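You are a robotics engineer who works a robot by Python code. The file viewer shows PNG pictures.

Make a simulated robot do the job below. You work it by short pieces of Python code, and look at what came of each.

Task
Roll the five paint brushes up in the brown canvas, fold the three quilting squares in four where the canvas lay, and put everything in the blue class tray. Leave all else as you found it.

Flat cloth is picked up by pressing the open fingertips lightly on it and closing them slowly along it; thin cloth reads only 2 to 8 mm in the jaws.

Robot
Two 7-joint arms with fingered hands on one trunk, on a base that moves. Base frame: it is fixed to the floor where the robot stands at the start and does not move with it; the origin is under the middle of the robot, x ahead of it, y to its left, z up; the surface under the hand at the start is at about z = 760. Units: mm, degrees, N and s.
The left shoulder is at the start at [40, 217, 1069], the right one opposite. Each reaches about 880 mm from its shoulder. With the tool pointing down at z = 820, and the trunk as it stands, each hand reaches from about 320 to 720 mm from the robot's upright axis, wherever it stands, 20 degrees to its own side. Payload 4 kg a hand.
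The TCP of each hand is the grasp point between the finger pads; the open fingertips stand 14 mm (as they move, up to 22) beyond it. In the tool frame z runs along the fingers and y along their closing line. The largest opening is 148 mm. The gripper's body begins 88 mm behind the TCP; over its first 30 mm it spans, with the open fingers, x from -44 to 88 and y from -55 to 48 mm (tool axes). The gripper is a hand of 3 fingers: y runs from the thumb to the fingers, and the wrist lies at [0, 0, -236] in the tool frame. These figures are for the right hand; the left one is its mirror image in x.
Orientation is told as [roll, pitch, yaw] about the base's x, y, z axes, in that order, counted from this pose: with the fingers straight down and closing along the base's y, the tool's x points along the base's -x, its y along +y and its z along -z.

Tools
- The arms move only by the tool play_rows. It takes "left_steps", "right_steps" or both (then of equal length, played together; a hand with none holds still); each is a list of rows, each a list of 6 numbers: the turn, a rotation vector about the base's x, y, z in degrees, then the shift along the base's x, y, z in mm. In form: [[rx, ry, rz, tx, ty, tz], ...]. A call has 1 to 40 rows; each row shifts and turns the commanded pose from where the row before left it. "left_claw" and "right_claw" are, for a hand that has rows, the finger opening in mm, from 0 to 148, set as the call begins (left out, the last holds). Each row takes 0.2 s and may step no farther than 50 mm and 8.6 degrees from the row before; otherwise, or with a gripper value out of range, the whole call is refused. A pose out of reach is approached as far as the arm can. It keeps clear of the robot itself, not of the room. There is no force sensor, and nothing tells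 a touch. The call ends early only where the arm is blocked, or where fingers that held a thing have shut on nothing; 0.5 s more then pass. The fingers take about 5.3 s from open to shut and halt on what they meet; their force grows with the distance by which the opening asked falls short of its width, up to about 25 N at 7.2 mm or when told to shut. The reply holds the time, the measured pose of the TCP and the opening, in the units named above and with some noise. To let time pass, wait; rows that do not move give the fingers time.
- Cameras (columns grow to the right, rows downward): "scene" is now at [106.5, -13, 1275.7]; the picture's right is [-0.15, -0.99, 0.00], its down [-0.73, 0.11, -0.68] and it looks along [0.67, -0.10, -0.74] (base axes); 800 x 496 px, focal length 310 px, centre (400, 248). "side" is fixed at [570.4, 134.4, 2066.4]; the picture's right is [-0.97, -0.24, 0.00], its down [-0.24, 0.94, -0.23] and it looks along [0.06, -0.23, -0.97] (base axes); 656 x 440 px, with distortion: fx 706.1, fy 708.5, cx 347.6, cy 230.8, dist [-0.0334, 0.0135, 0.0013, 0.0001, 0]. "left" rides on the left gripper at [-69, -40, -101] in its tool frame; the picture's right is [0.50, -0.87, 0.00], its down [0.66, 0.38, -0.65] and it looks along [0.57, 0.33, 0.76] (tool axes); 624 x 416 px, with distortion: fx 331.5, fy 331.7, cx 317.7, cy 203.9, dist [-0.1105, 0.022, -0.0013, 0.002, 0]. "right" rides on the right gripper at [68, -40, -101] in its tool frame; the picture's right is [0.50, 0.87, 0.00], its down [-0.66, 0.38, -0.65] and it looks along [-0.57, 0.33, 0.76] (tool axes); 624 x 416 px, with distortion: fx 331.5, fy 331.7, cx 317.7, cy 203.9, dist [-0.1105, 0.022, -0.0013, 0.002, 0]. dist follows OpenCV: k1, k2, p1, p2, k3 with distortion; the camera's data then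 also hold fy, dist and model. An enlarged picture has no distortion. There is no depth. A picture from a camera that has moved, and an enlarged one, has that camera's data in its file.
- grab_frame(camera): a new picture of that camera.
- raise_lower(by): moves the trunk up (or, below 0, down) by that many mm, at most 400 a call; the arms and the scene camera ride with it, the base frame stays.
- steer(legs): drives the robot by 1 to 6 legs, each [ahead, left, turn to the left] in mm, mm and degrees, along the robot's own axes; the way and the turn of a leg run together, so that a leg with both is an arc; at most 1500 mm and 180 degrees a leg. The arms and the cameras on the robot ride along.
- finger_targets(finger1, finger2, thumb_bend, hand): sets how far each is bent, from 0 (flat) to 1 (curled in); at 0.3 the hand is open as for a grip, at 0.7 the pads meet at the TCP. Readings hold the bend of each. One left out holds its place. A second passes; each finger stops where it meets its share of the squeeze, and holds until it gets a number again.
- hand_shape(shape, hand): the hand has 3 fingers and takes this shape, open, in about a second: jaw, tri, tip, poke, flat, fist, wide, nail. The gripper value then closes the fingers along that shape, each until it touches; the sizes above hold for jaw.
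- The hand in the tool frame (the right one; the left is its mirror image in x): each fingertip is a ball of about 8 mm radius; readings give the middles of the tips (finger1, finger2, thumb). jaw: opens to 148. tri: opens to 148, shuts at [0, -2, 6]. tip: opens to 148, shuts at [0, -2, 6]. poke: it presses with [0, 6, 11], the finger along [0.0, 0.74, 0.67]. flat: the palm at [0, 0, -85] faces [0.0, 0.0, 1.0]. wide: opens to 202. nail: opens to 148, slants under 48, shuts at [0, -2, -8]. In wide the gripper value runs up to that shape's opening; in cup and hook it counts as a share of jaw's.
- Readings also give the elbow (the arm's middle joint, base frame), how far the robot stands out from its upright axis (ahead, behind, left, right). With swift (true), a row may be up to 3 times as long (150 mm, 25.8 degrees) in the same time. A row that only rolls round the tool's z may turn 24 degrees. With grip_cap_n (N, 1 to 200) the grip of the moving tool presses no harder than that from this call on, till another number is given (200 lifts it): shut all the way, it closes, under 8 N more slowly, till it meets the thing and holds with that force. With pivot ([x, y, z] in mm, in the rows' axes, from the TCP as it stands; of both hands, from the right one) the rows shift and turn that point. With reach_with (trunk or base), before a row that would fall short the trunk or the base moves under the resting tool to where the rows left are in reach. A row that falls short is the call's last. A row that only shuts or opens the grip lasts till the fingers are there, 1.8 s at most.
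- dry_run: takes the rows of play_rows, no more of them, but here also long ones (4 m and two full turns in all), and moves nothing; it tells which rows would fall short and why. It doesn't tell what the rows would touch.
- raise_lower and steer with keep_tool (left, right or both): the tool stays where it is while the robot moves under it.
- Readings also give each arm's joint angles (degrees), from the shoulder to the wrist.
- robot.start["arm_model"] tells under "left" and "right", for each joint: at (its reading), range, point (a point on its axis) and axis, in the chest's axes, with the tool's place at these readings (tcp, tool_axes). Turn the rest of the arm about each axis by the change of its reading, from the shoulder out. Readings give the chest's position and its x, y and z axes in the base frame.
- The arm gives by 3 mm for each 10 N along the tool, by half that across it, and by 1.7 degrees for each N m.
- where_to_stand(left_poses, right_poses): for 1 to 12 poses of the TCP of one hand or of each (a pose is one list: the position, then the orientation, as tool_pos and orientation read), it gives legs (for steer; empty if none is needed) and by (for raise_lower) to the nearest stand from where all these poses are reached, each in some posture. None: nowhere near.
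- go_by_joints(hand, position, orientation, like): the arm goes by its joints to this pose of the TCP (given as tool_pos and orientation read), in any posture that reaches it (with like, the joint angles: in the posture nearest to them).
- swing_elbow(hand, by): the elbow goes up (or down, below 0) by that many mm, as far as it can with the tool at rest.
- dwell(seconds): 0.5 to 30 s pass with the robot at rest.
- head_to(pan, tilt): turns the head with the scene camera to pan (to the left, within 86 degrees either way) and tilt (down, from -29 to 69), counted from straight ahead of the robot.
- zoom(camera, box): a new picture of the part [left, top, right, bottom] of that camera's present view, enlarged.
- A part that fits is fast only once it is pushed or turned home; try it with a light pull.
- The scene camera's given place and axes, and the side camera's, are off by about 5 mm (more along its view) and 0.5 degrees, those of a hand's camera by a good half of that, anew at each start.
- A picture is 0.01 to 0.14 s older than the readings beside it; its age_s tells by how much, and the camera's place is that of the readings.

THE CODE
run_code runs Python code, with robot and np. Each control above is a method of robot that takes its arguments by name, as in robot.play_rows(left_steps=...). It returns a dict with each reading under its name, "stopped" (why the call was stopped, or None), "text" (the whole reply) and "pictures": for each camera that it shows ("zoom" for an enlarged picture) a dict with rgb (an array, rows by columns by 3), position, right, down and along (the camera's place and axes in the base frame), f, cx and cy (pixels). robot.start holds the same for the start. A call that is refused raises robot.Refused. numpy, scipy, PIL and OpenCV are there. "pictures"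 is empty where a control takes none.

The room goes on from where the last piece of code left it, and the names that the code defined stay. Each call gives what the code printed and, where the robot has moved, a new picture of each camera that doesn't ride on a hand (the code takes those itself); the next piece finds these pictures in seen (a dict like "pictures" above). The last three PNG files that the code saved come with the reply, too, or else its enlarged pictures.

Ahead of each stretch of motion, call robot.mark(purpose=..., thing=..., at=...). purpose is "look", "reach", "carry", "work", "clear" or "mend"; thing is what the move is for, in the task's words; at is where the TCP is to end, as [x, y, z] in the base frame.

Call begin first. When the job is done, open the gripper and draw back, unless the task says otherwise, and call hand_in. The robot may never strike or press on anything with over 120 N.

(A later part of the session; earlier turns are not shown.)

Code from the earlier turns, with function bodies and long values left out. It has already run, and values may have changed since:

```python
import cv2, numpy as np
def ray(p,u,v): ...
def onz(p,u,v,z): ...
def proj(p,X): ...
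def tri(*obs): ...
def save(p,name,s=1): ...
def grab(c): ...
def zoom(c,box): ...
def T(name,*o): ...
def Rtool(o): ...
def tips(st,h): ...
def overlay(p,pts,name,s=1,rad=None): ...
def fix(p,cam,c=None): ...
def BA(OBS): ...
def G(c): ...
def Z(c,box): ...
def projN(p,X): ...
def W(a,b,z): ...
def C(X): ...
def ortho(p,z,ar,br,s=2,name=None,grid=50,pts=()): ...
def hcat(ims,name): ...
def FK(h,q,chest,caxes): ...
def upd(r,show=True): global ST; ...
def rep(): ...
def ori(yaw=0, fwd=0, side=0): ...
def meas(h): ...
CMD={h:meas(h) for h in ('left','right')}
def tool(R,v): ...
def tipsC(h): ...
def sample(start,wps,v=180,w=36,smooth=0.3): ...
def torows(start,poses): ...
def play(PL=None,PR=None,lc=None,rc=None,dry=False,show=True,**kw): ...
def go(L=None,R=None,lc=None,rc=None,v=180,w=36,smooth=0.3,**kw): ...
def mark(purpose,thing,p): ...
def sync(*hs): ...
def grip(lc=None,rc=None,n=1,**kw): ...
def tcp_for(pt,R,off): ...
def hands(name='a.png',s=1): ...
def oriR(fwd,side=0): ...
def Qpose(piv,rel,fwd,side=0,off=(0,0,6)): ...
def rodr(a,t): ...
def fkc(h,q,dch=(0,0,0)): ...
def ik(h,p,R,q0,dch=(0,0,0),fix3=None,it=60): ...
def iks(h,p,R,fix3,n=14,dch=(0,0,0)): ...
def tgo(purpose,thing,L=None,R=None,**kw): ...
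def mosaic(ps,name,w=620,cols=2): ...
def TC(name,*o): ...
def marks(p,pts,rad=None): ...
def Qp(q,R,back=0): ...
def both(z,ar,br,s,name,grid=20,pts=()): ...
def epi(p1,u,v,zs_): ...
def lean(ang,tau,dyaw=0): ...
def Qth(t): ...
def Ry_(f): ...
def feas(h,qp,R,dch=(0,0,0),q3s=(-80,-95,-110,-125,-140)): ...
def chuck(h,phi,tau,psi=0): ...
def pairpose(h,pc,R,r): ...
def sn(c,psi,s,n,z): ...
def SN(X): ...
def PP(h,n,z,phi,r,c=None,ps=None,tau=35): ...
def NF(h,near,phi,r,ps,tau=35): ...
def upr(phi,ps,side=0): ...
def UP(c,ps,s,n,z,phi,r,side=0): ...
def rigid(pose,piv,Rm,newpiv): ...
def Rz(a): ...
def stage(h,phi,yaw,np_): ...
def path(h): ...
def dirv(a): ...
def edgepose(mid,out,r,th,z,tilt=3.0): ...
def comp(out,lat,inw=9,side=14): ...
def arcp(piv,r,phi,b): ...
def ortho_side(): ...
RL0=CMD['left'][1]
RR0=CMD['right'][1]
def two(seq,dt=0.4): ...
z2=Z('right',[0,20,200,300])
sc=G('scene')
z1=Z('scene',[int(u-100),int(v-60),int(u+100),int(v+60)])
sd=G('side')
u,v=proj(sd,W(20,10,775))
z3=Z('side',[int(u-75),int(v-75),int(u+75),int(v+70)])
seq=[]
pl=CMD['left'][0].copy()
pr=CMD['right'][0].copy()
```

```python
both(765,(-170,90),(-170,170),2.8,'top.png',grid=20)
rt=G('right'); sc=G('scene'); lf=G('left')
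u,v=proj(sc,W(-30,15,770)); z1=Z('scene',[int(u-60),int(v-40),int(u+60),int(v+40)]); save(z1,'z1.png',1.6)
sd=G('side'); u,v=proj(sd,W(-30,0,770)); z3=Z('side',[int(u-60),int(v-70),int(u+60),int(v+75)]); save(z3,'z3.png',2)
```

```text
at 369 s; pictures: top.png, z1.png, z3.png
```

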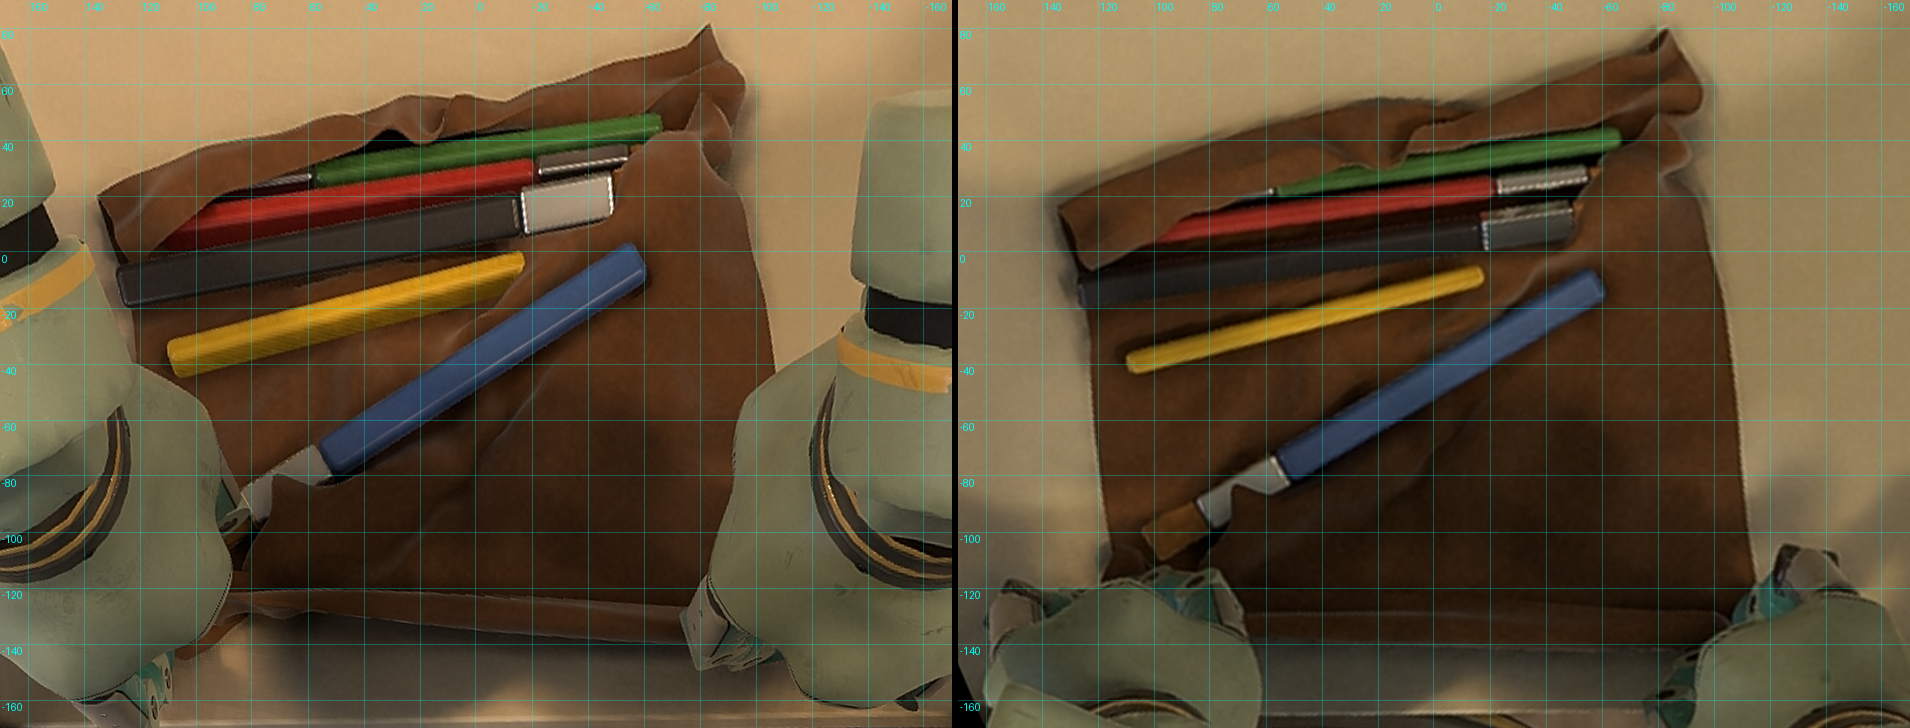

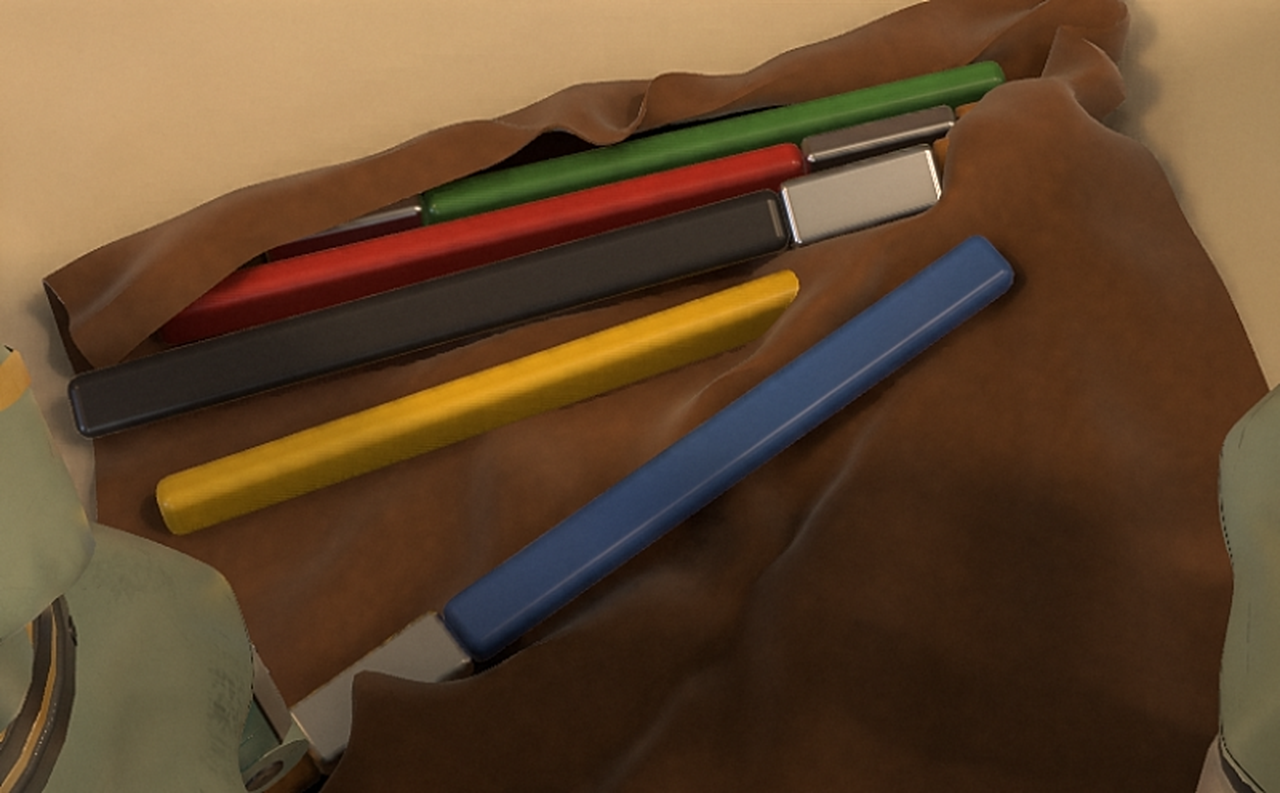

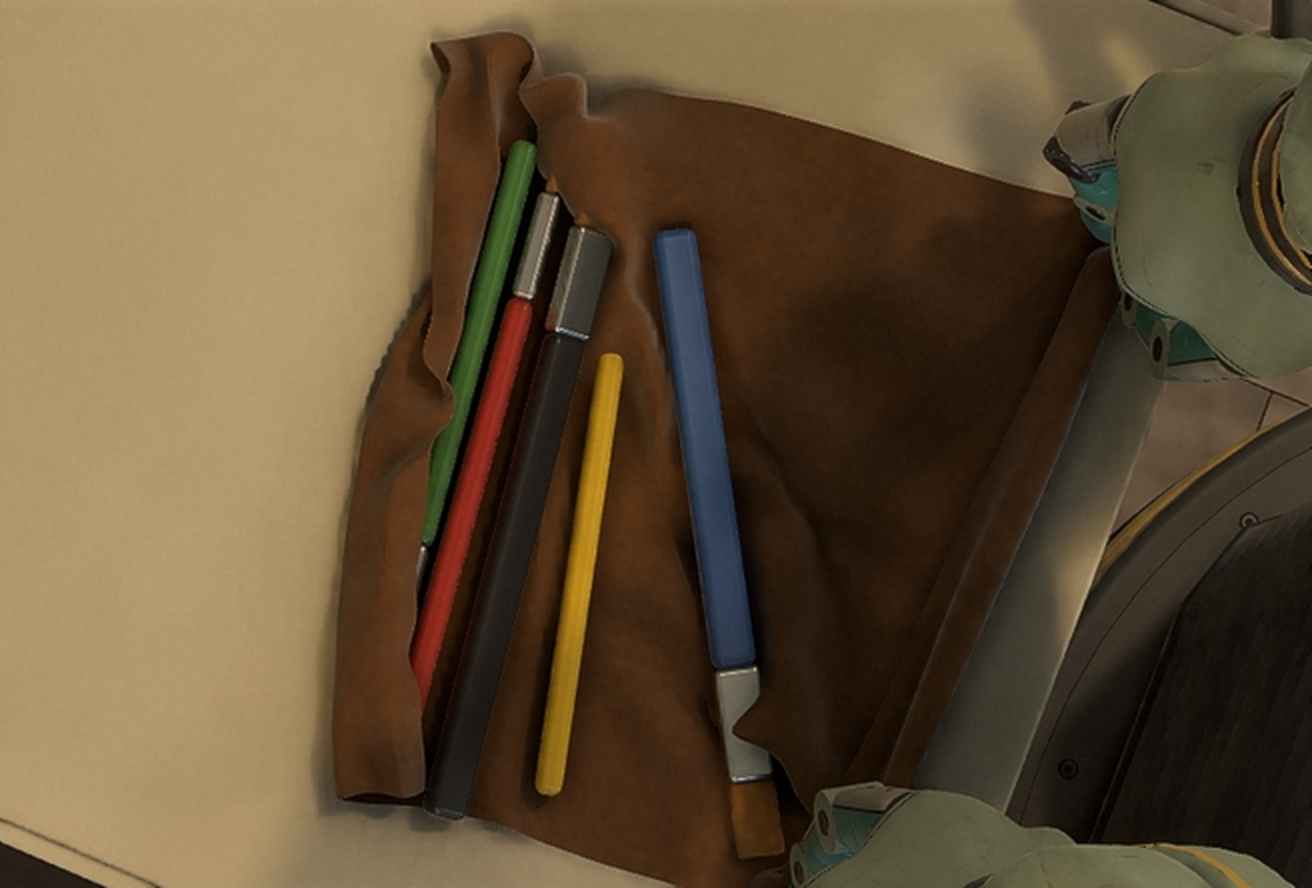

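```python
f1=1.6;f3=2
B1=TC('blue end',(z1,993/f1,250/f1),(z3,675/f3,231/f3))
B2=TC('blue neck',(z1,463/f1,627/f1),(z3,735/f3,667/f3))
Y1=TC('yel end',(z1,163/f1,492/f1),(z3,548/f3,795/f3))
Y2=TC('yel neck',(z1,795/f1,279/f1),(z3,611/f3,355/f3))
K1=TC('blk end',(z1,78/f1,398/f1),(z3,445/f3,815/f3))
K2=TC('blk fer end',(z1,935/f1,170/f1),(z3,593/f3,230/f3))
R2=TC('red neck',(z1,801/f1,151/f1),(z3,521/f3,298/f3))
G1=TC('green end',(z1,1001/f1,68/f1),(z3,525/f3,142/f3))
G2=TC('green neck',(z1,424/f1,200/f1),(z3,428/f3,545/f3))
TC('vertex',(z1,357/f1,674/f1),(z3,735/f3,737/f3))
z2=Z('right',[0,20,260,300]); save(z2,'z2.png',2)
```

```text
blue end [-11.6 -56.4 779.4] [0.1, 0.1]
blue neck [-76.7  53.2 770.8] [1.6, 1.6]
yel end [-40.3 108.6 772.4] [1.5, 1.5]
yel neck [ -8.1 -16.1 772.6] [0.5, 0.5]
blk end [-15.  126.  770.7] [1.1, 1.1]
blk fer end [ 11.1 -47.5 778.1] [0.1, 0.1]
red neck [ 23.1 -20.7 774.2] [0.2, 0.2]
green end [ 40.6 -65.2 772.5] [0.3, 0.3]
green neck [ 19.9  57.  776.3] [0.6, 0.6]
vertex [-84.3  72.1 772.2] [1.4, 1.4]
at 369 s; pictures: z2.png
```

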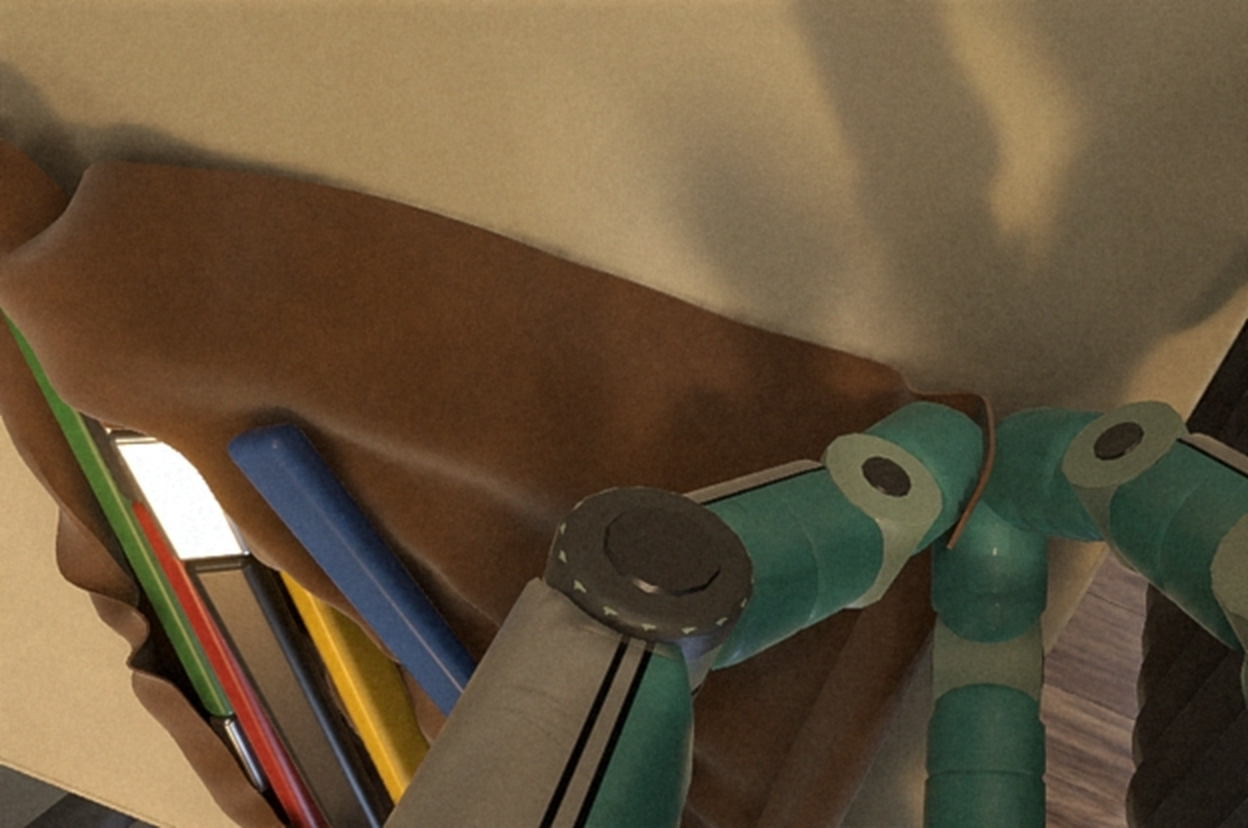

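```python
pl=CMD['left'][0].copy(); pr=CMD['right'][0].copy()
ub=dirv(30.7); Rb=ori(120.7,0)
Pb=Qp(np.array([-47,3.5,771.5])-6.5*ub,Rb)
tgo('mend','blue brush',L=[(pl+[0,0,-7.5],None,15)],R=[('wait',0.6),(pr+[2,-2,14],None,25),(pr+[25,20,42],ori(92,7),70),(Pb[0]+[0,0,32],Rb,90),(Pb[0]+[0,0,14],None,40)],rc=34)
print(tipsC('right'))
hands(s=1.4)
sc=G('scene'); u,v=proj(sc,W(-40,10,780)); z1=Z('scene',[int(u-80),int(v-50),int(u+100),int(v+70)]); save(z1,'z1.png',1.4)
```

```text
left [-133.6  117.1  777.3] err [-0.8 -0.7  1.2] [-0.3  0.1  0.2] grip 0.0 tipz [770.  772.2 771.4] q [  82   30  -97  143 -155  118  134] elb [-115.  378. 1020.]
right [-53.4   0.8 791.8] err [-0.8  0.6  0.3] [-0.  -0.   0.2] grip 33.7 tipz [785.6 785.5 785.6] q [ 100   12 -111  106 -109   82   37] elb [ -80. -262. 1125.]
[[-53.1 -24.6 785.6]
 [-74.9  13.9 785.5]
 [-31.7  14.1 785.6]]
at 374 s; pictures: scene, side, a.png, z1.png
```

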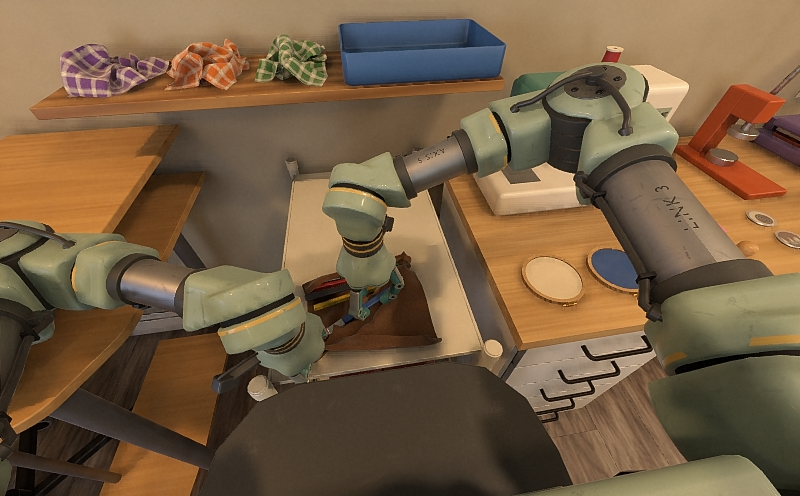

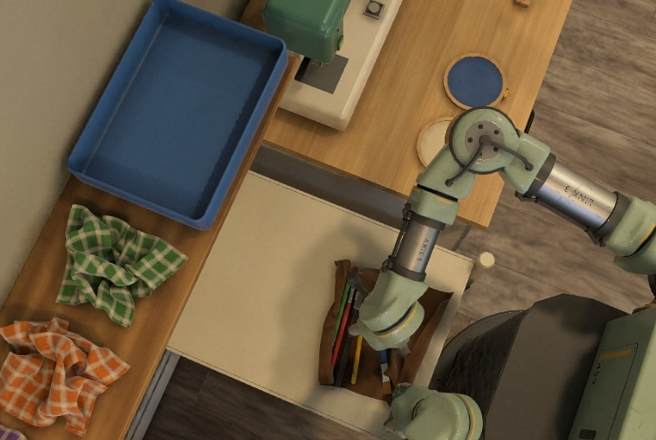

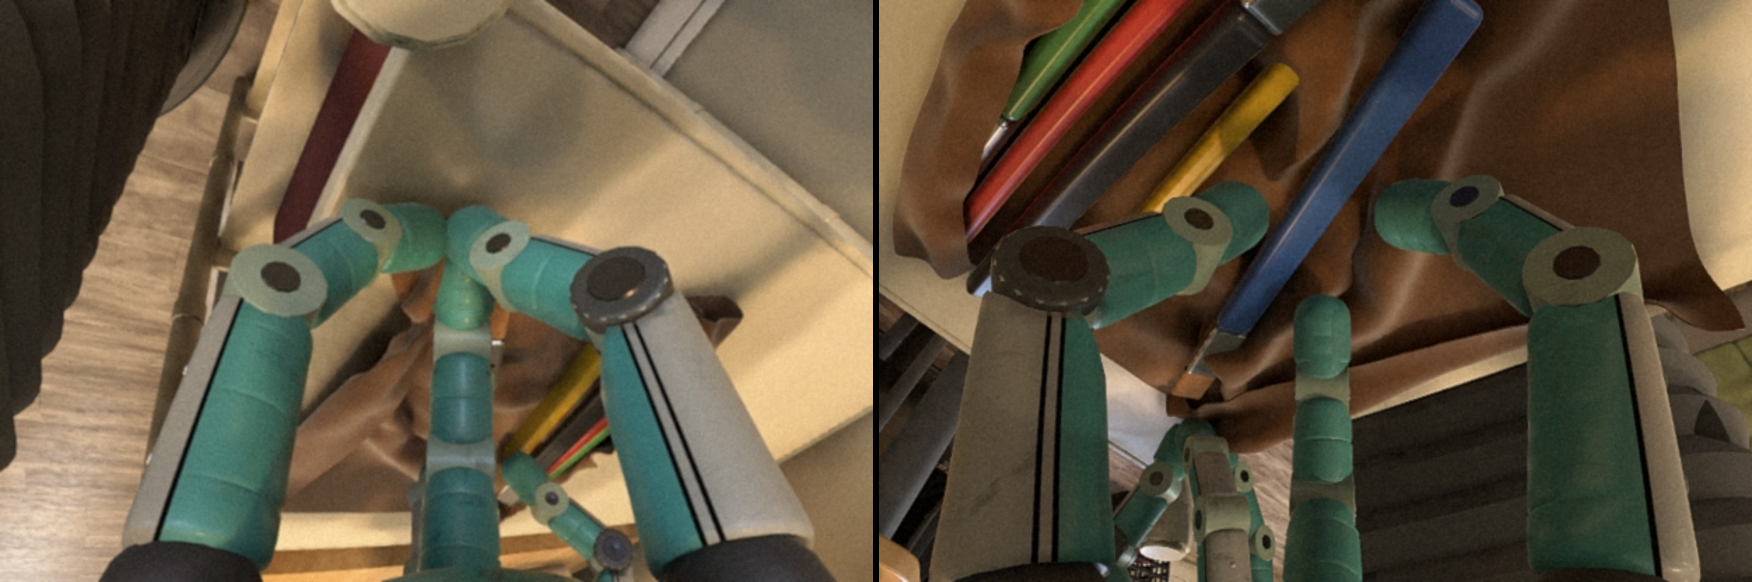

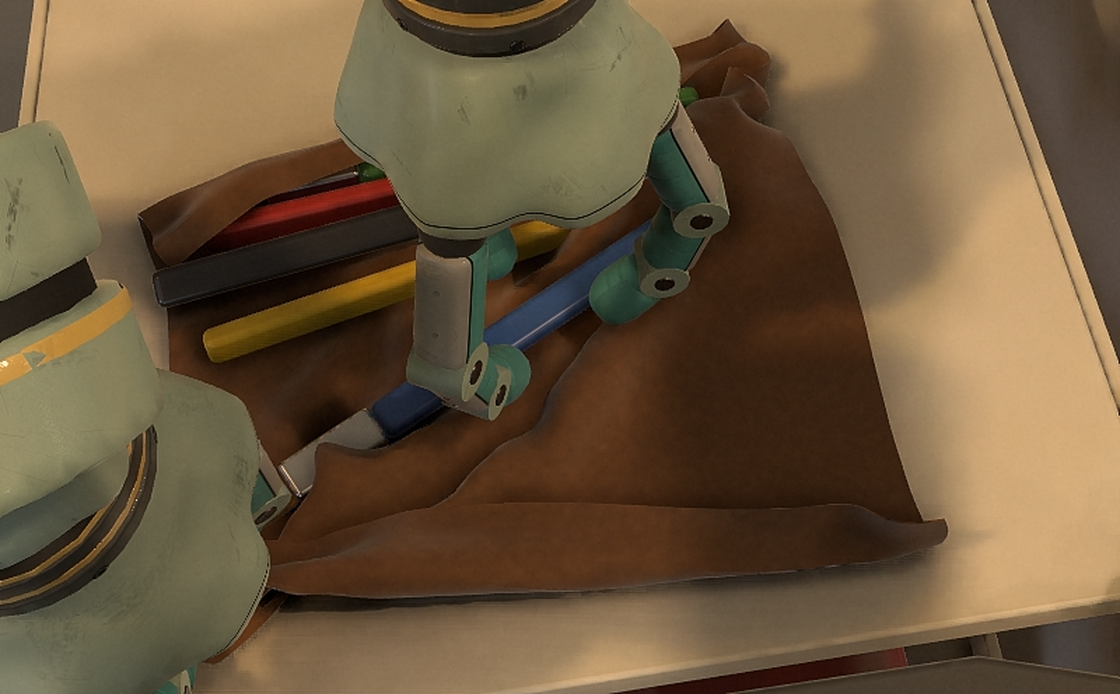

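```python
tgo('mend','blue brush',R=[(Pb[0]+[0,0,0.5],None,25)])
grip(rc=0,n=1,grip_cap_n=14); print(tipsC('right'))
p=CMD['right'][0].copy()
dp=dirv(-50)
tgo('mend','blue brush',R=[(p+[0,0,8],None,20),(p+[0,0,16]+25*dp,None,30)])
hands(s=1.4)
sc=G('scene'); u,v=proj(sc,W(-40,10,780)); z1=Z('scene',[int(u-80),int(v-50),int(u+100),int(v+70)]); save(z1,'z1.png',1.4)
```

```text
right [-53.2   0.8 778.2] err [-0.6  0.6  0.2] [ 0.1 -0.1  0.1] grip 33.7 tipz [772.  771.9 772. ] q [  99   12 -112  106 -110   81   38] elb [ -78. -260. 1115.]
right [-53.    0.9 779.7] err [-0.4  0.7  1.7] [ 0.1 -0.2  0.1] grip 6.1 tipz [772.7 772.6 774.4] q [  99   12 -111  106 -110   82   38] elb [ -78. -260. 1116.]
[[-53.4  -4.9 772.7]
 [-58.2   4.9 772.6]
 [-37.8  10.3 774.4]]
right [-37.1 -18.4 794.1] err [-0.6  0.5  0.1] [ 0.1 -0.1  0.1] grip 5.7 tipz [787.1 787.  789.2] q [ 101   14 -111  105 -108   82   33] elb [ -82. -278. 1127.]
at 379 s; pictures: scene, side, a.png, z1.png
```

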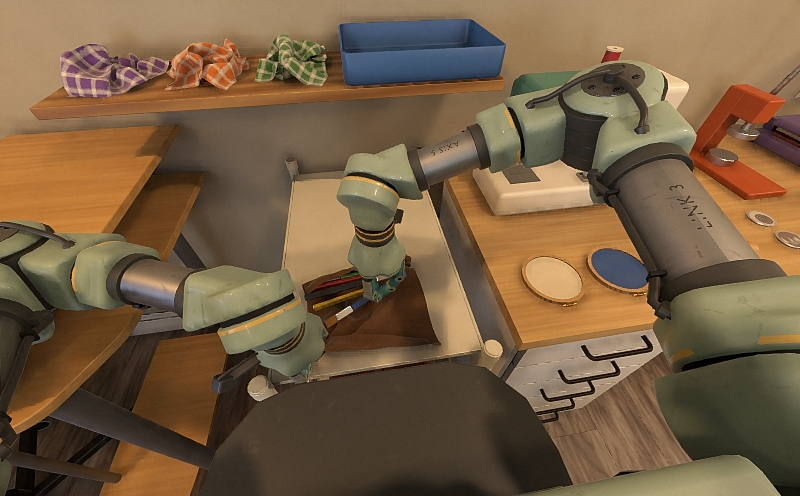

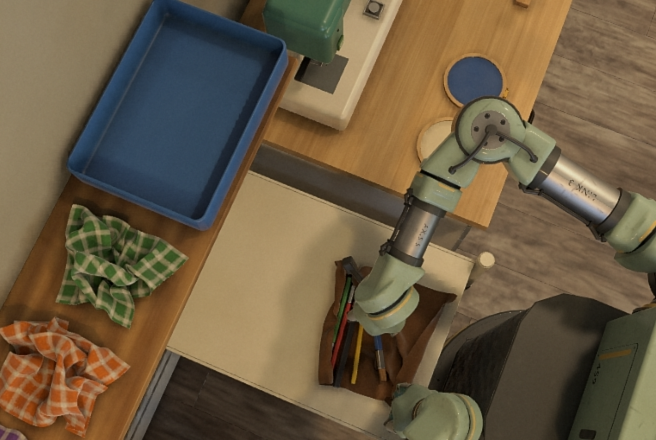

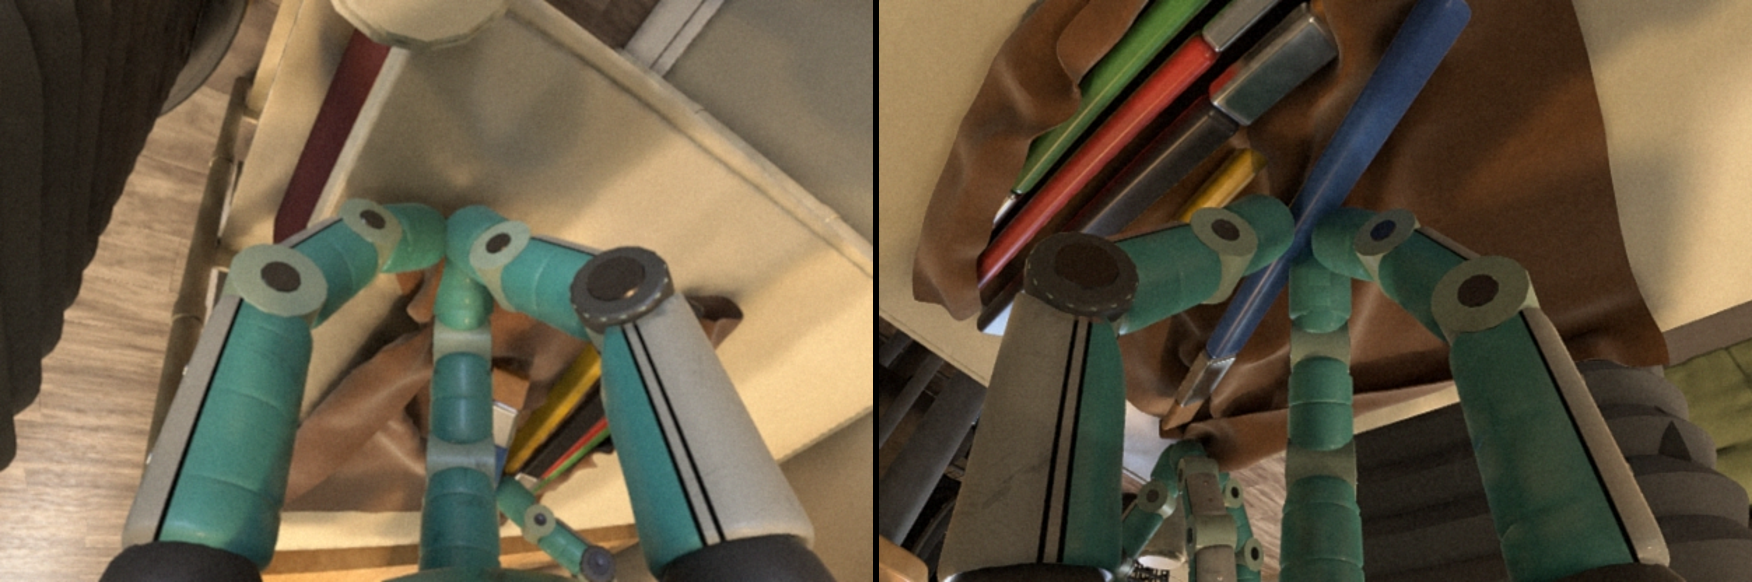

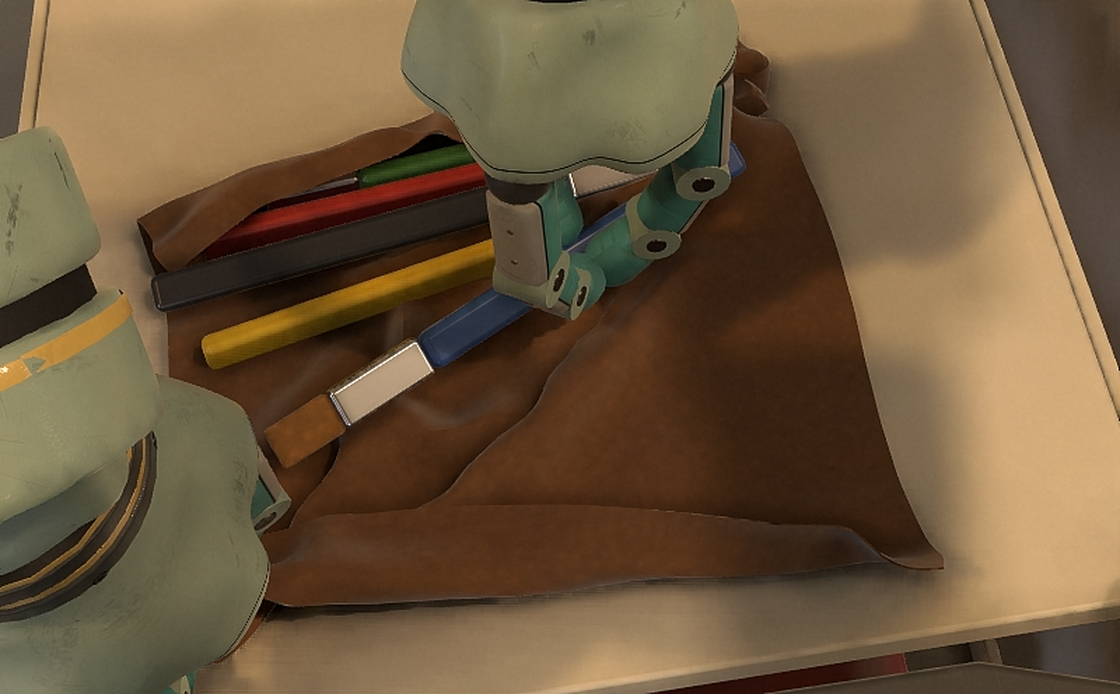

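```python
Rb2=ori(98.5,0)
Pp=Qp((-1,-3,785.5),Rb2)
p=CMD['right'][0].copy()
tgo('mend','blue brush',R=[(p+[8,3,14],ori(113,0),35),(Pp[0]+[0,0,14],Rb2,35),(Pp[0],None,18)])
print(tipsC('right'))
hands(s=1.4)
sc=G('scene'); u,v=proj(sc,W(-20,10,780)); z1=Z('scene',[int(u-80),int(v-50),int(u+100),int(v+70)]); save(z1,'z1.png',1.4)
```

```text
right [ -1.6  -2.8 792.5] err [-0.6  0.2  1. ] [-0.2 -0.   0.2] grip 5.7 tipz [785.5 785.4 787.6] q [  99   11 -110   95 -107   85   48] elb [ -79. -258. 1115.]
[[ -4.2  -8.1 785.5]
 [ -5.    2.8 785.4]
 [ 15.4   0.5 787.6]]
at 383 s; pictures: scene, side, a.png, z1.png
```

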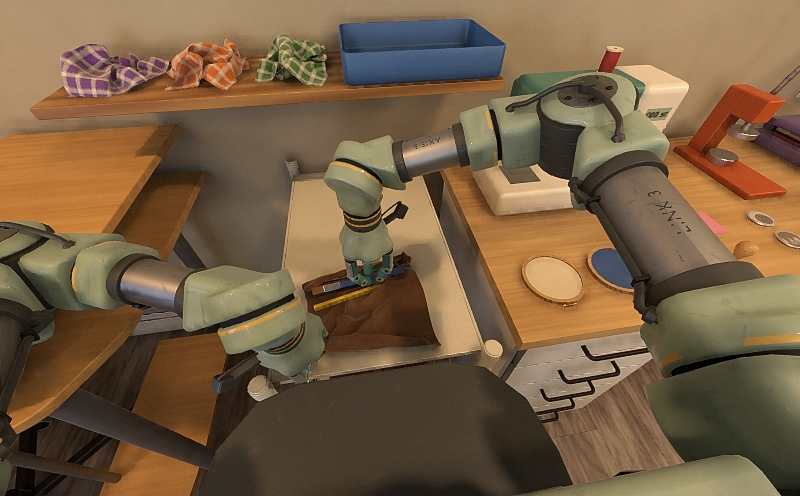

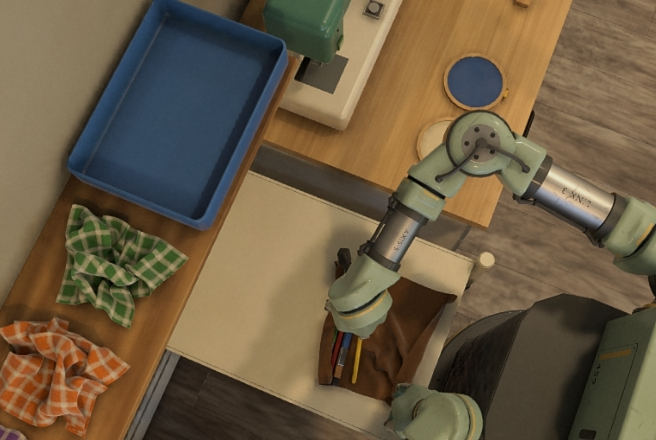

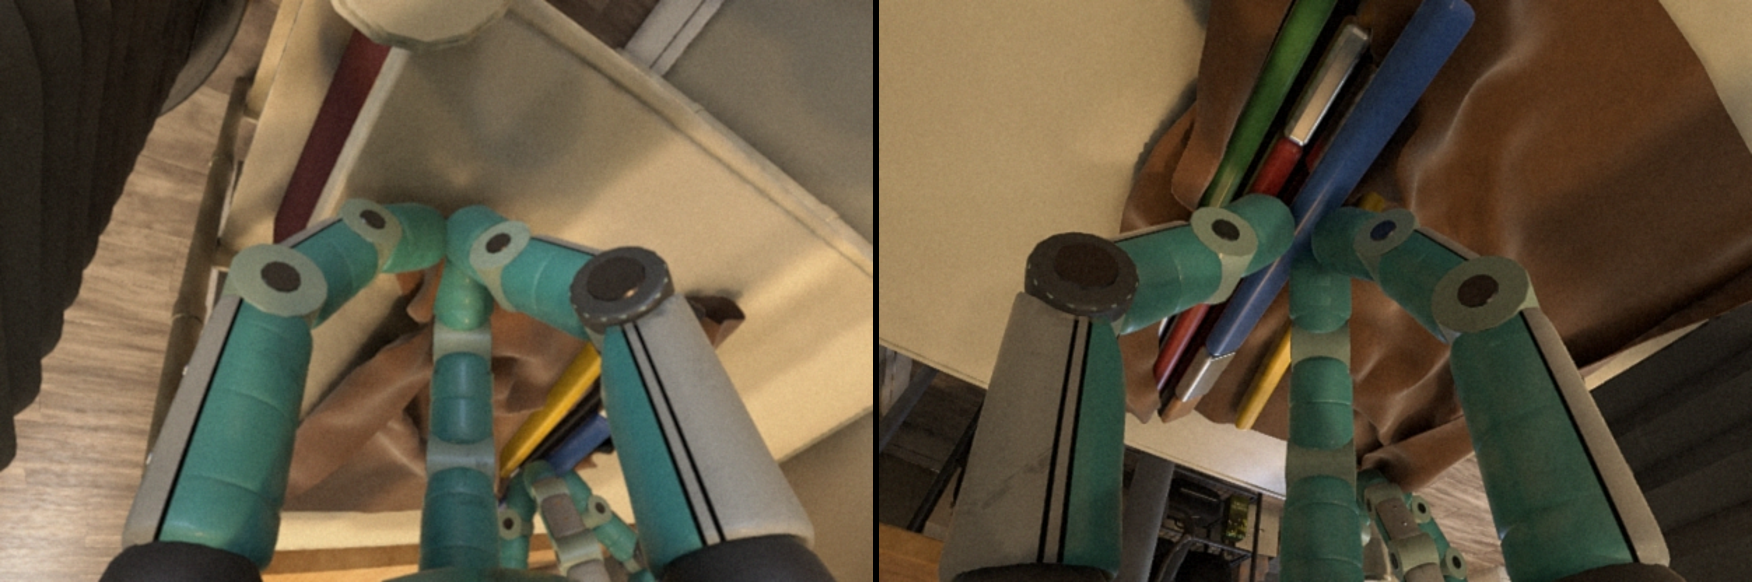

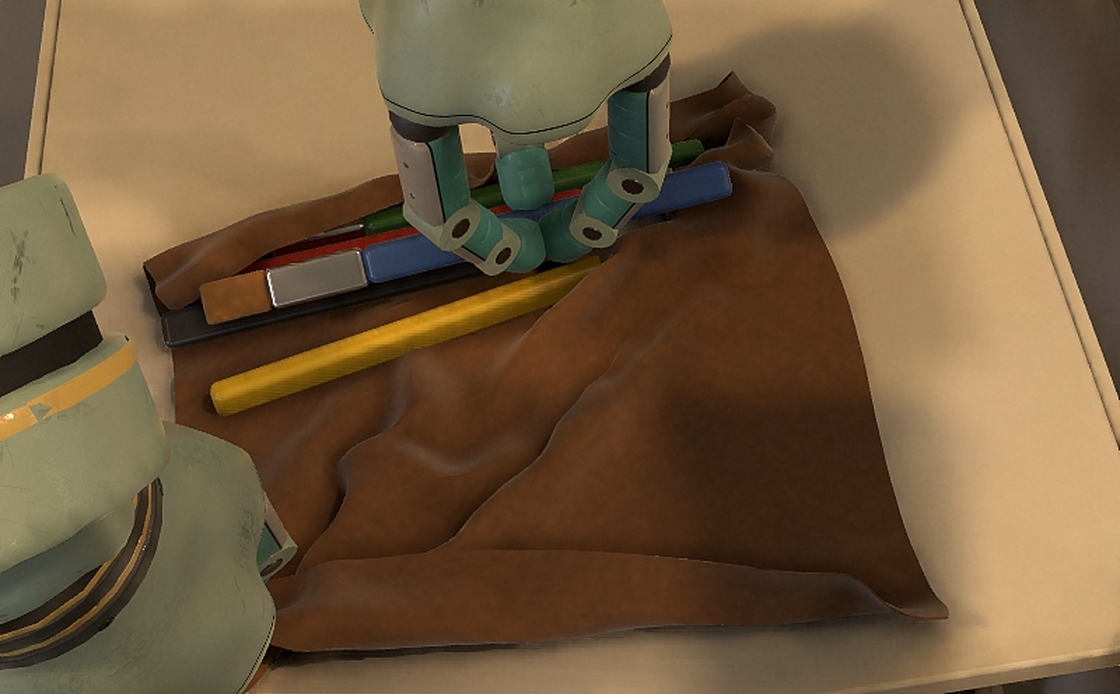

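```python
p=CMD['right'][0].copy(); ub=dirv(8.5)
tgo('clear','blue brush',R=[(p+4*ub,None,6),(p+13*ub+[0,0,3],None,18),(p+13*ub+[0,0,35],None,60)],rc=26,grip_cap_n=200)
pl=CMD['left'][0].copy()
Ry_l=Rz(14)*ori(90,18)
PY=Qp((-35.5,90,783)+4*tool(Ry_l,(0,-1,0)),Ry_l)
Rpin=ori(90,0); Ppin=Qp((-10,-89,767.3),Rpin)
tgo('mend','yellow brush',L=[('wait',0.5),(pl+[0,3,14],None,25),(pl+[25,0,50],ori(135,13),60),(PY[0]+[0,0,30],Ry_l,70)],R=[(Ppin[0]+[0,0,30],Rpin,70),('wait',0.4),(Ppin[0]+[0,0,6],None,40),(Ppin[0],None,15)],lc=22,rc=0)
hands(s=1.4)
both(772,(-170,90),(-170,170),2.8,'top.png',grid=20)
```

```text
right [ 11.3  -0.6 826.6] err [-0.5  0.4  0.1] [-0.1 -0.   0.2] grip 25.6 tipz [820.3 821.  821.1] q [ 102   11 -108   92 -104   88   43] elb [ -81. -256. 1136.]
left [-34.5  89.7 819.5] err [-0.9 -0.8 -0.4] [-0.  -0.2  0. ] grip 22.4 tipz [810.5 811.1 819.6] q [  96   25 -102  124 -141  105   82] elb [ -98.  346. 1099.]
right [-10.1 -88.5 775. ] err [-0.1  0.5  1.7] [-0.1  0.1  0.1] grip 0.0 tipz [768.6 769.1 770.5] q [  99   24 -113  104 -110   82   55] elb [ -96. -337. 1110.]
at 391 s; pictures: scene, side, a.png, top.png
```

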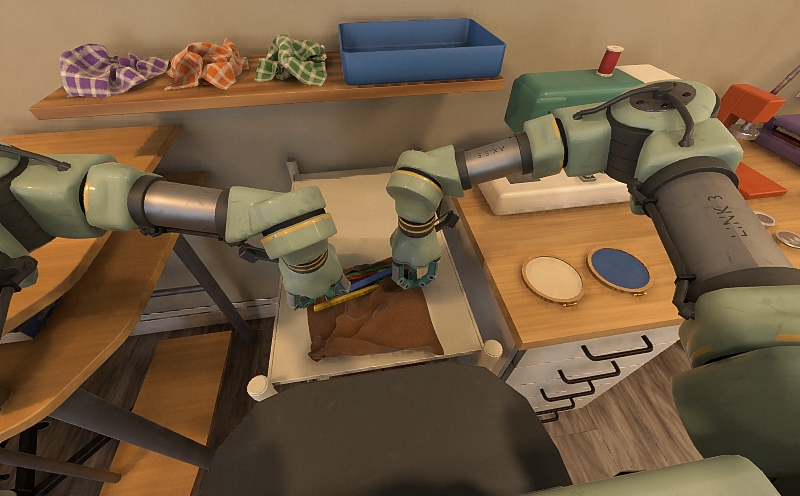

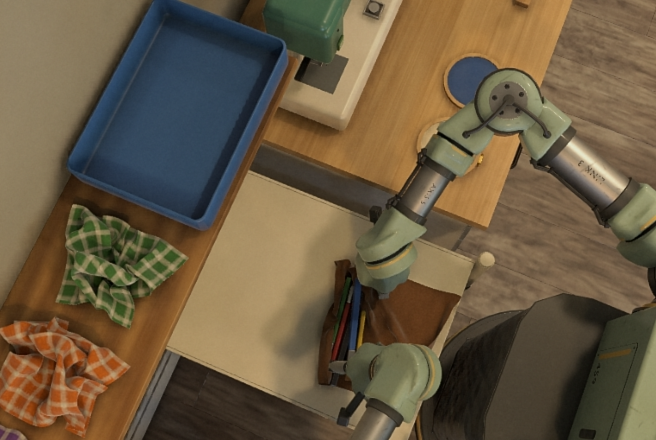

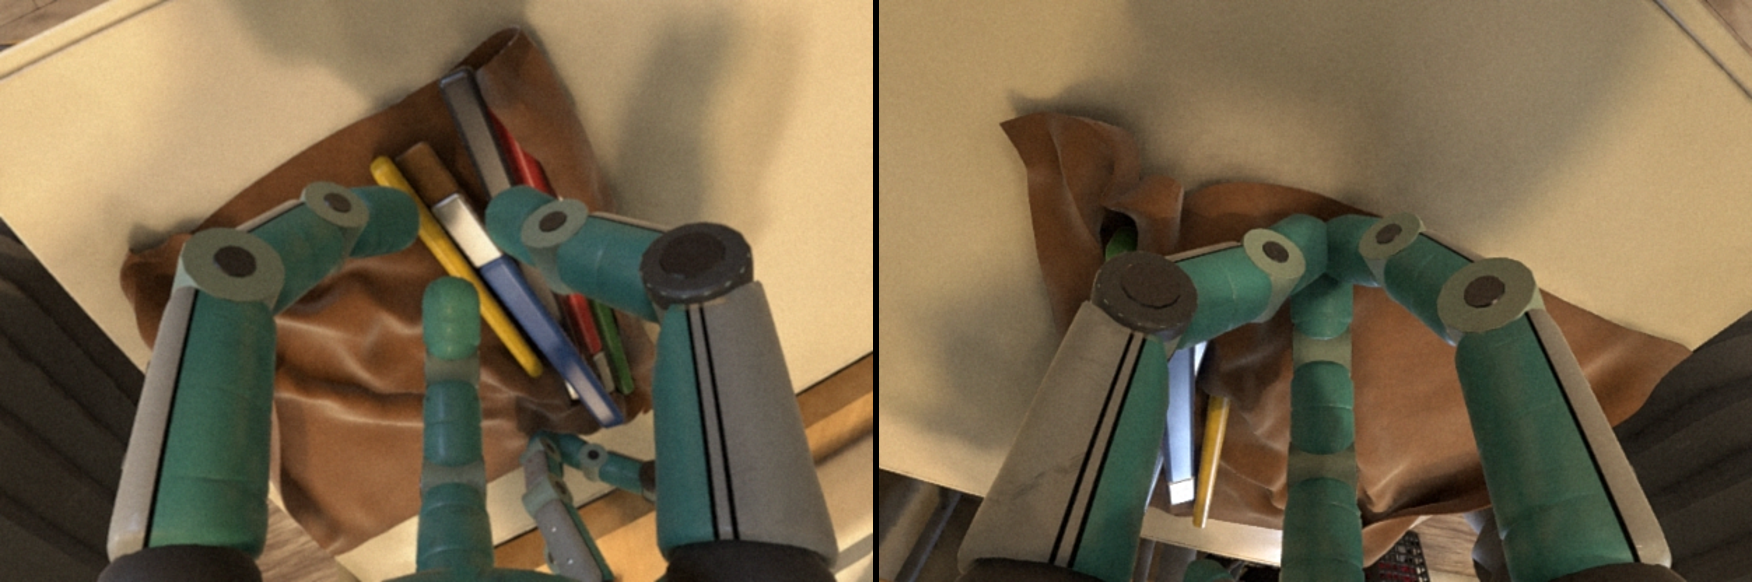

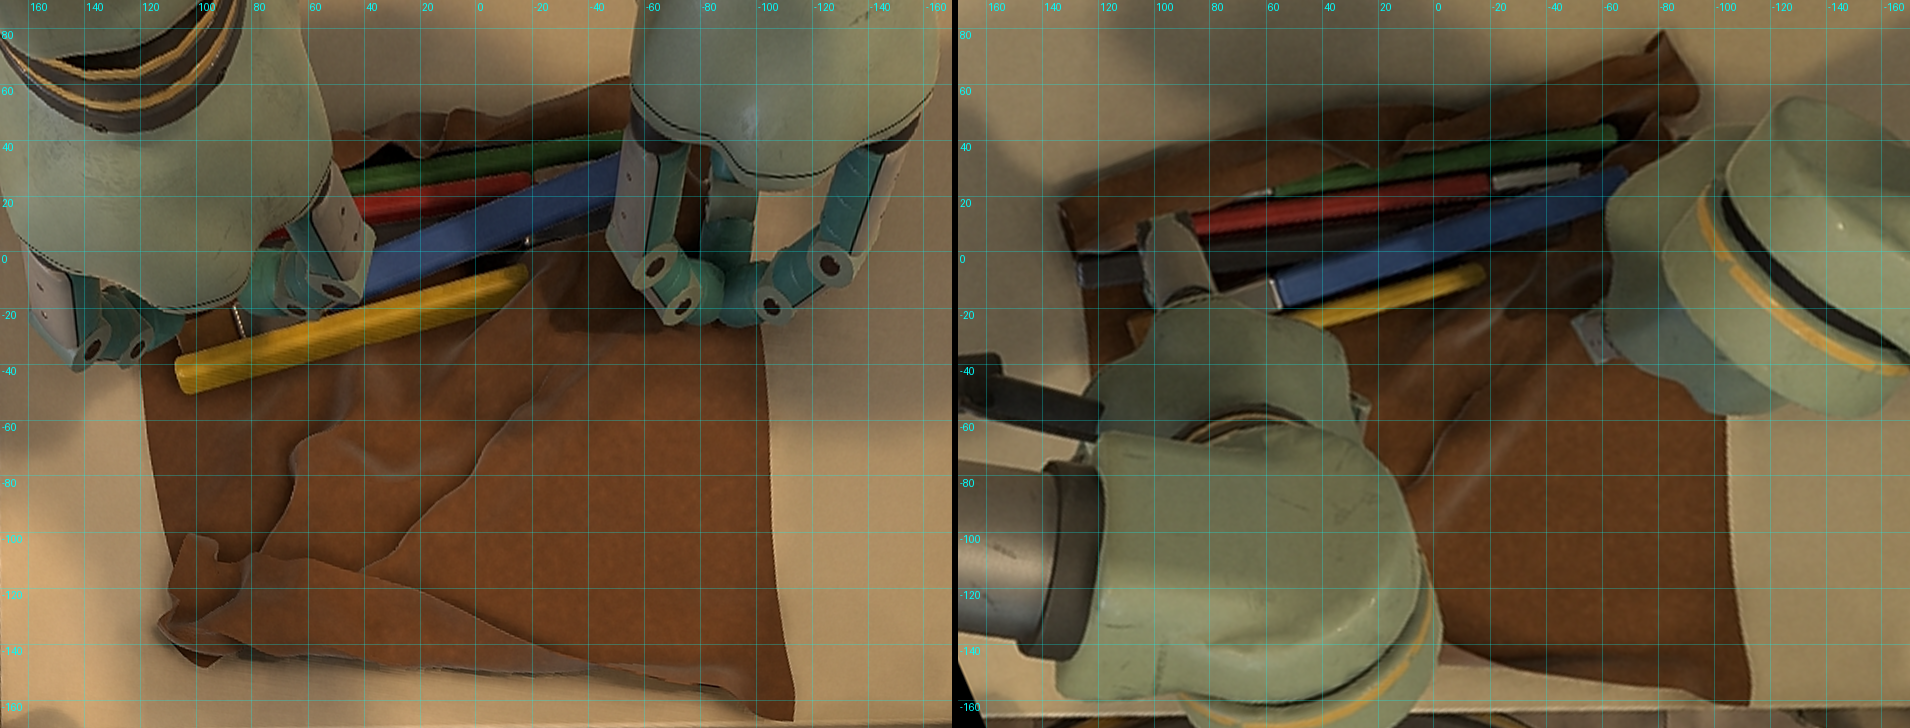

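```python
lf=G('left'); rt=G('right'); sc=G('scene')
z2=Z('left',[220,80,440,300]); save(z2,'z2.png',2)
u,v=proj(sc,W(-25,50,775)); z1=Z('scene',[int(u-50),int(v-30),int(u+50),int(v+30)]); save(z1,'z1.png',1.4)
print(z2['rgb'].shape)
```

```text
(414, 624, 3)
at 391 s; pictures: z2.png, z1.png
```

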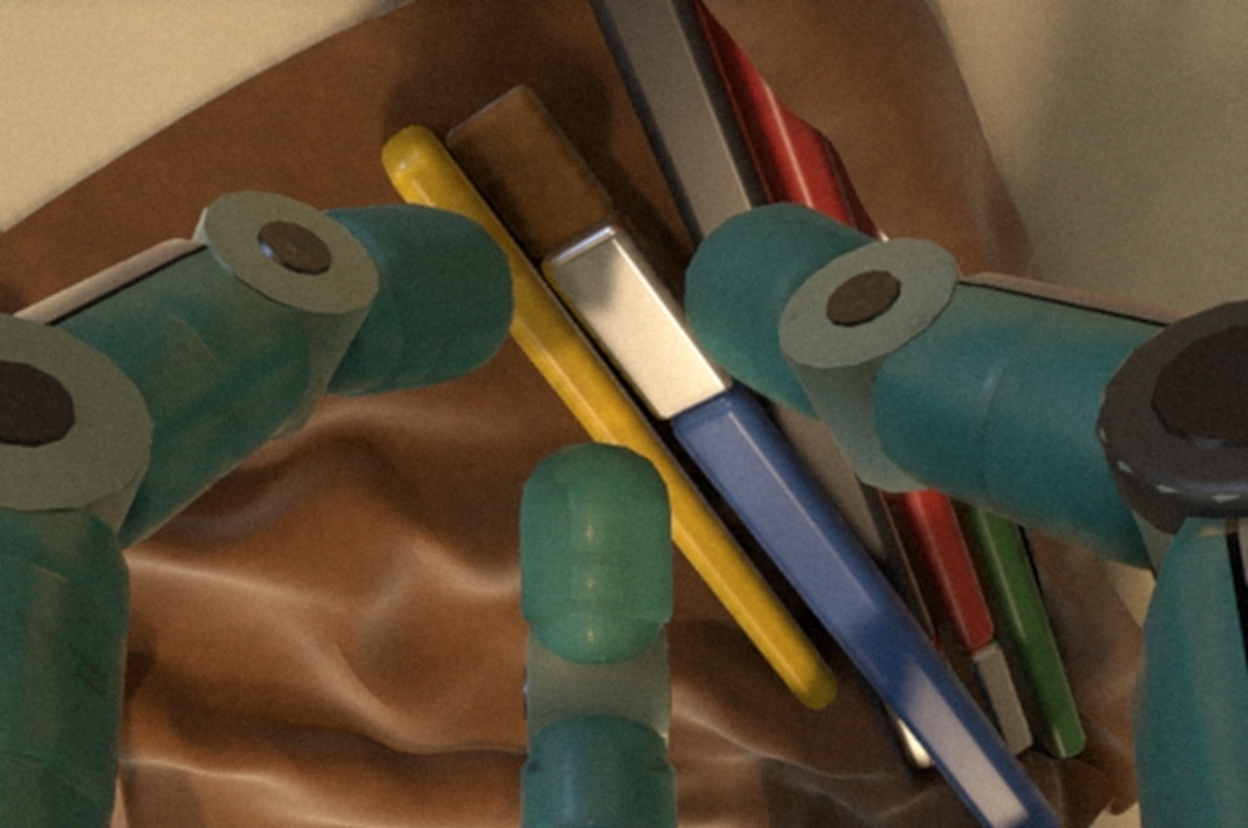

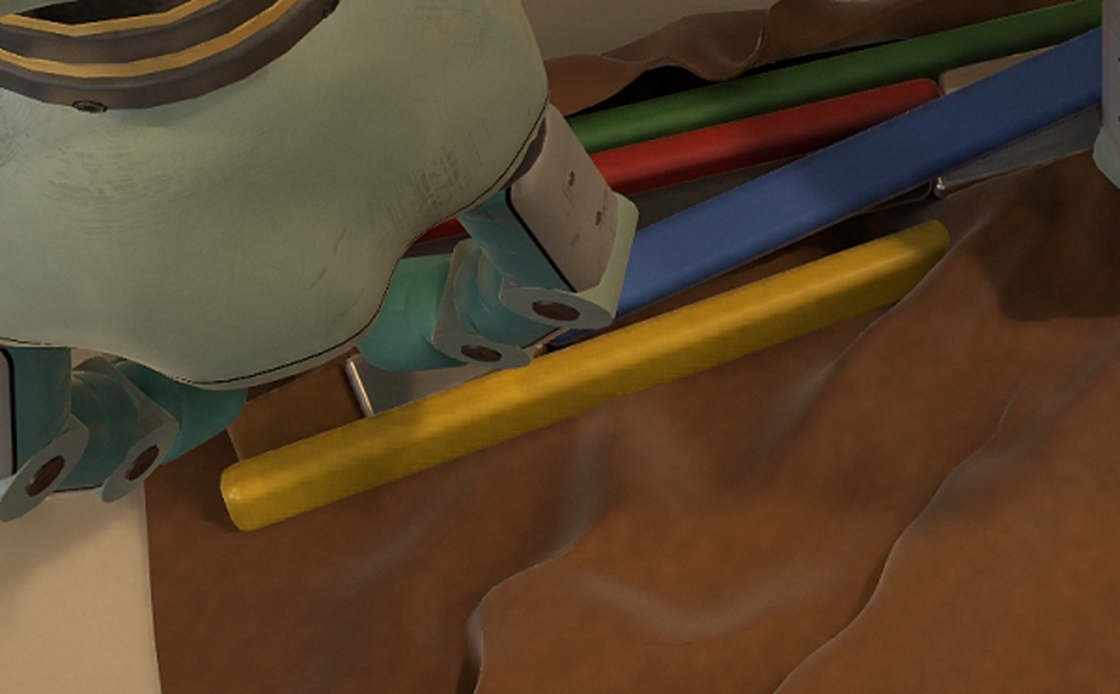

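```python
Y1=TC('end',(z2,414/2,170/2),(z1,228/1.4,476/1.4)); Y2=TC('neck',(z2,820/2,696/2),(z1,942/1.4,228/1.4))
ya=(Y1-Y2)/np.linalg.norm(Y1-Y2); ang=np.degrees(np.arctan2(ya[1],ya[0])); print(ya,ang)
q=Y1-18*ya; print(q)
Ry_l=Rz(ang-90)*ori(90,18)
PY=Qp(np.array([q[0]+0.6,q[1]+0.7,781.3])+4*tool(Ry_l,(0,-1,0)),Ry_l)
tgo('mend','yellow brush',L=[(PY[0]+[0,0,9],Ry_l,25),(PY[0],None,12)],lc=0)
print(tipsC('left'))
sc=G('scene'); u,v=proj(sc,W(-25,50,775)); z1=Z('scene',[int(u-50),int(v-30),int(u+50),int(v+30)]); save(z1,'z1.png',1.2)
z2=Z('left',[220,80,440,300]); save(z2,'z2.png',1.5)
```

```text
end [-41.  105.6 774.4] [0.3, 0.3]
neck [ -6.9 -17.8 773.6] [0.4, 0.4]
[-0.3  1.   0. ] 105.45881637871865
[-36.2  88.2 774.3]
left [-35.1  88.4 787.7] err [-1.3 -1.1 -0.5] [-0.1 -0.1 -0.2] grip 0.0 tipz [778.7 781.1 783.8] q [  92   24 -104  124 -145  104   85] elb [ -96.  341. 1075.]
[[-37.7  92.8 778.7]
 [-35.3  81.3 781.1]
 [-26.8  90.6 783.8]]
at 393 s; pictures: scene, side, z1.png, z2.png
```

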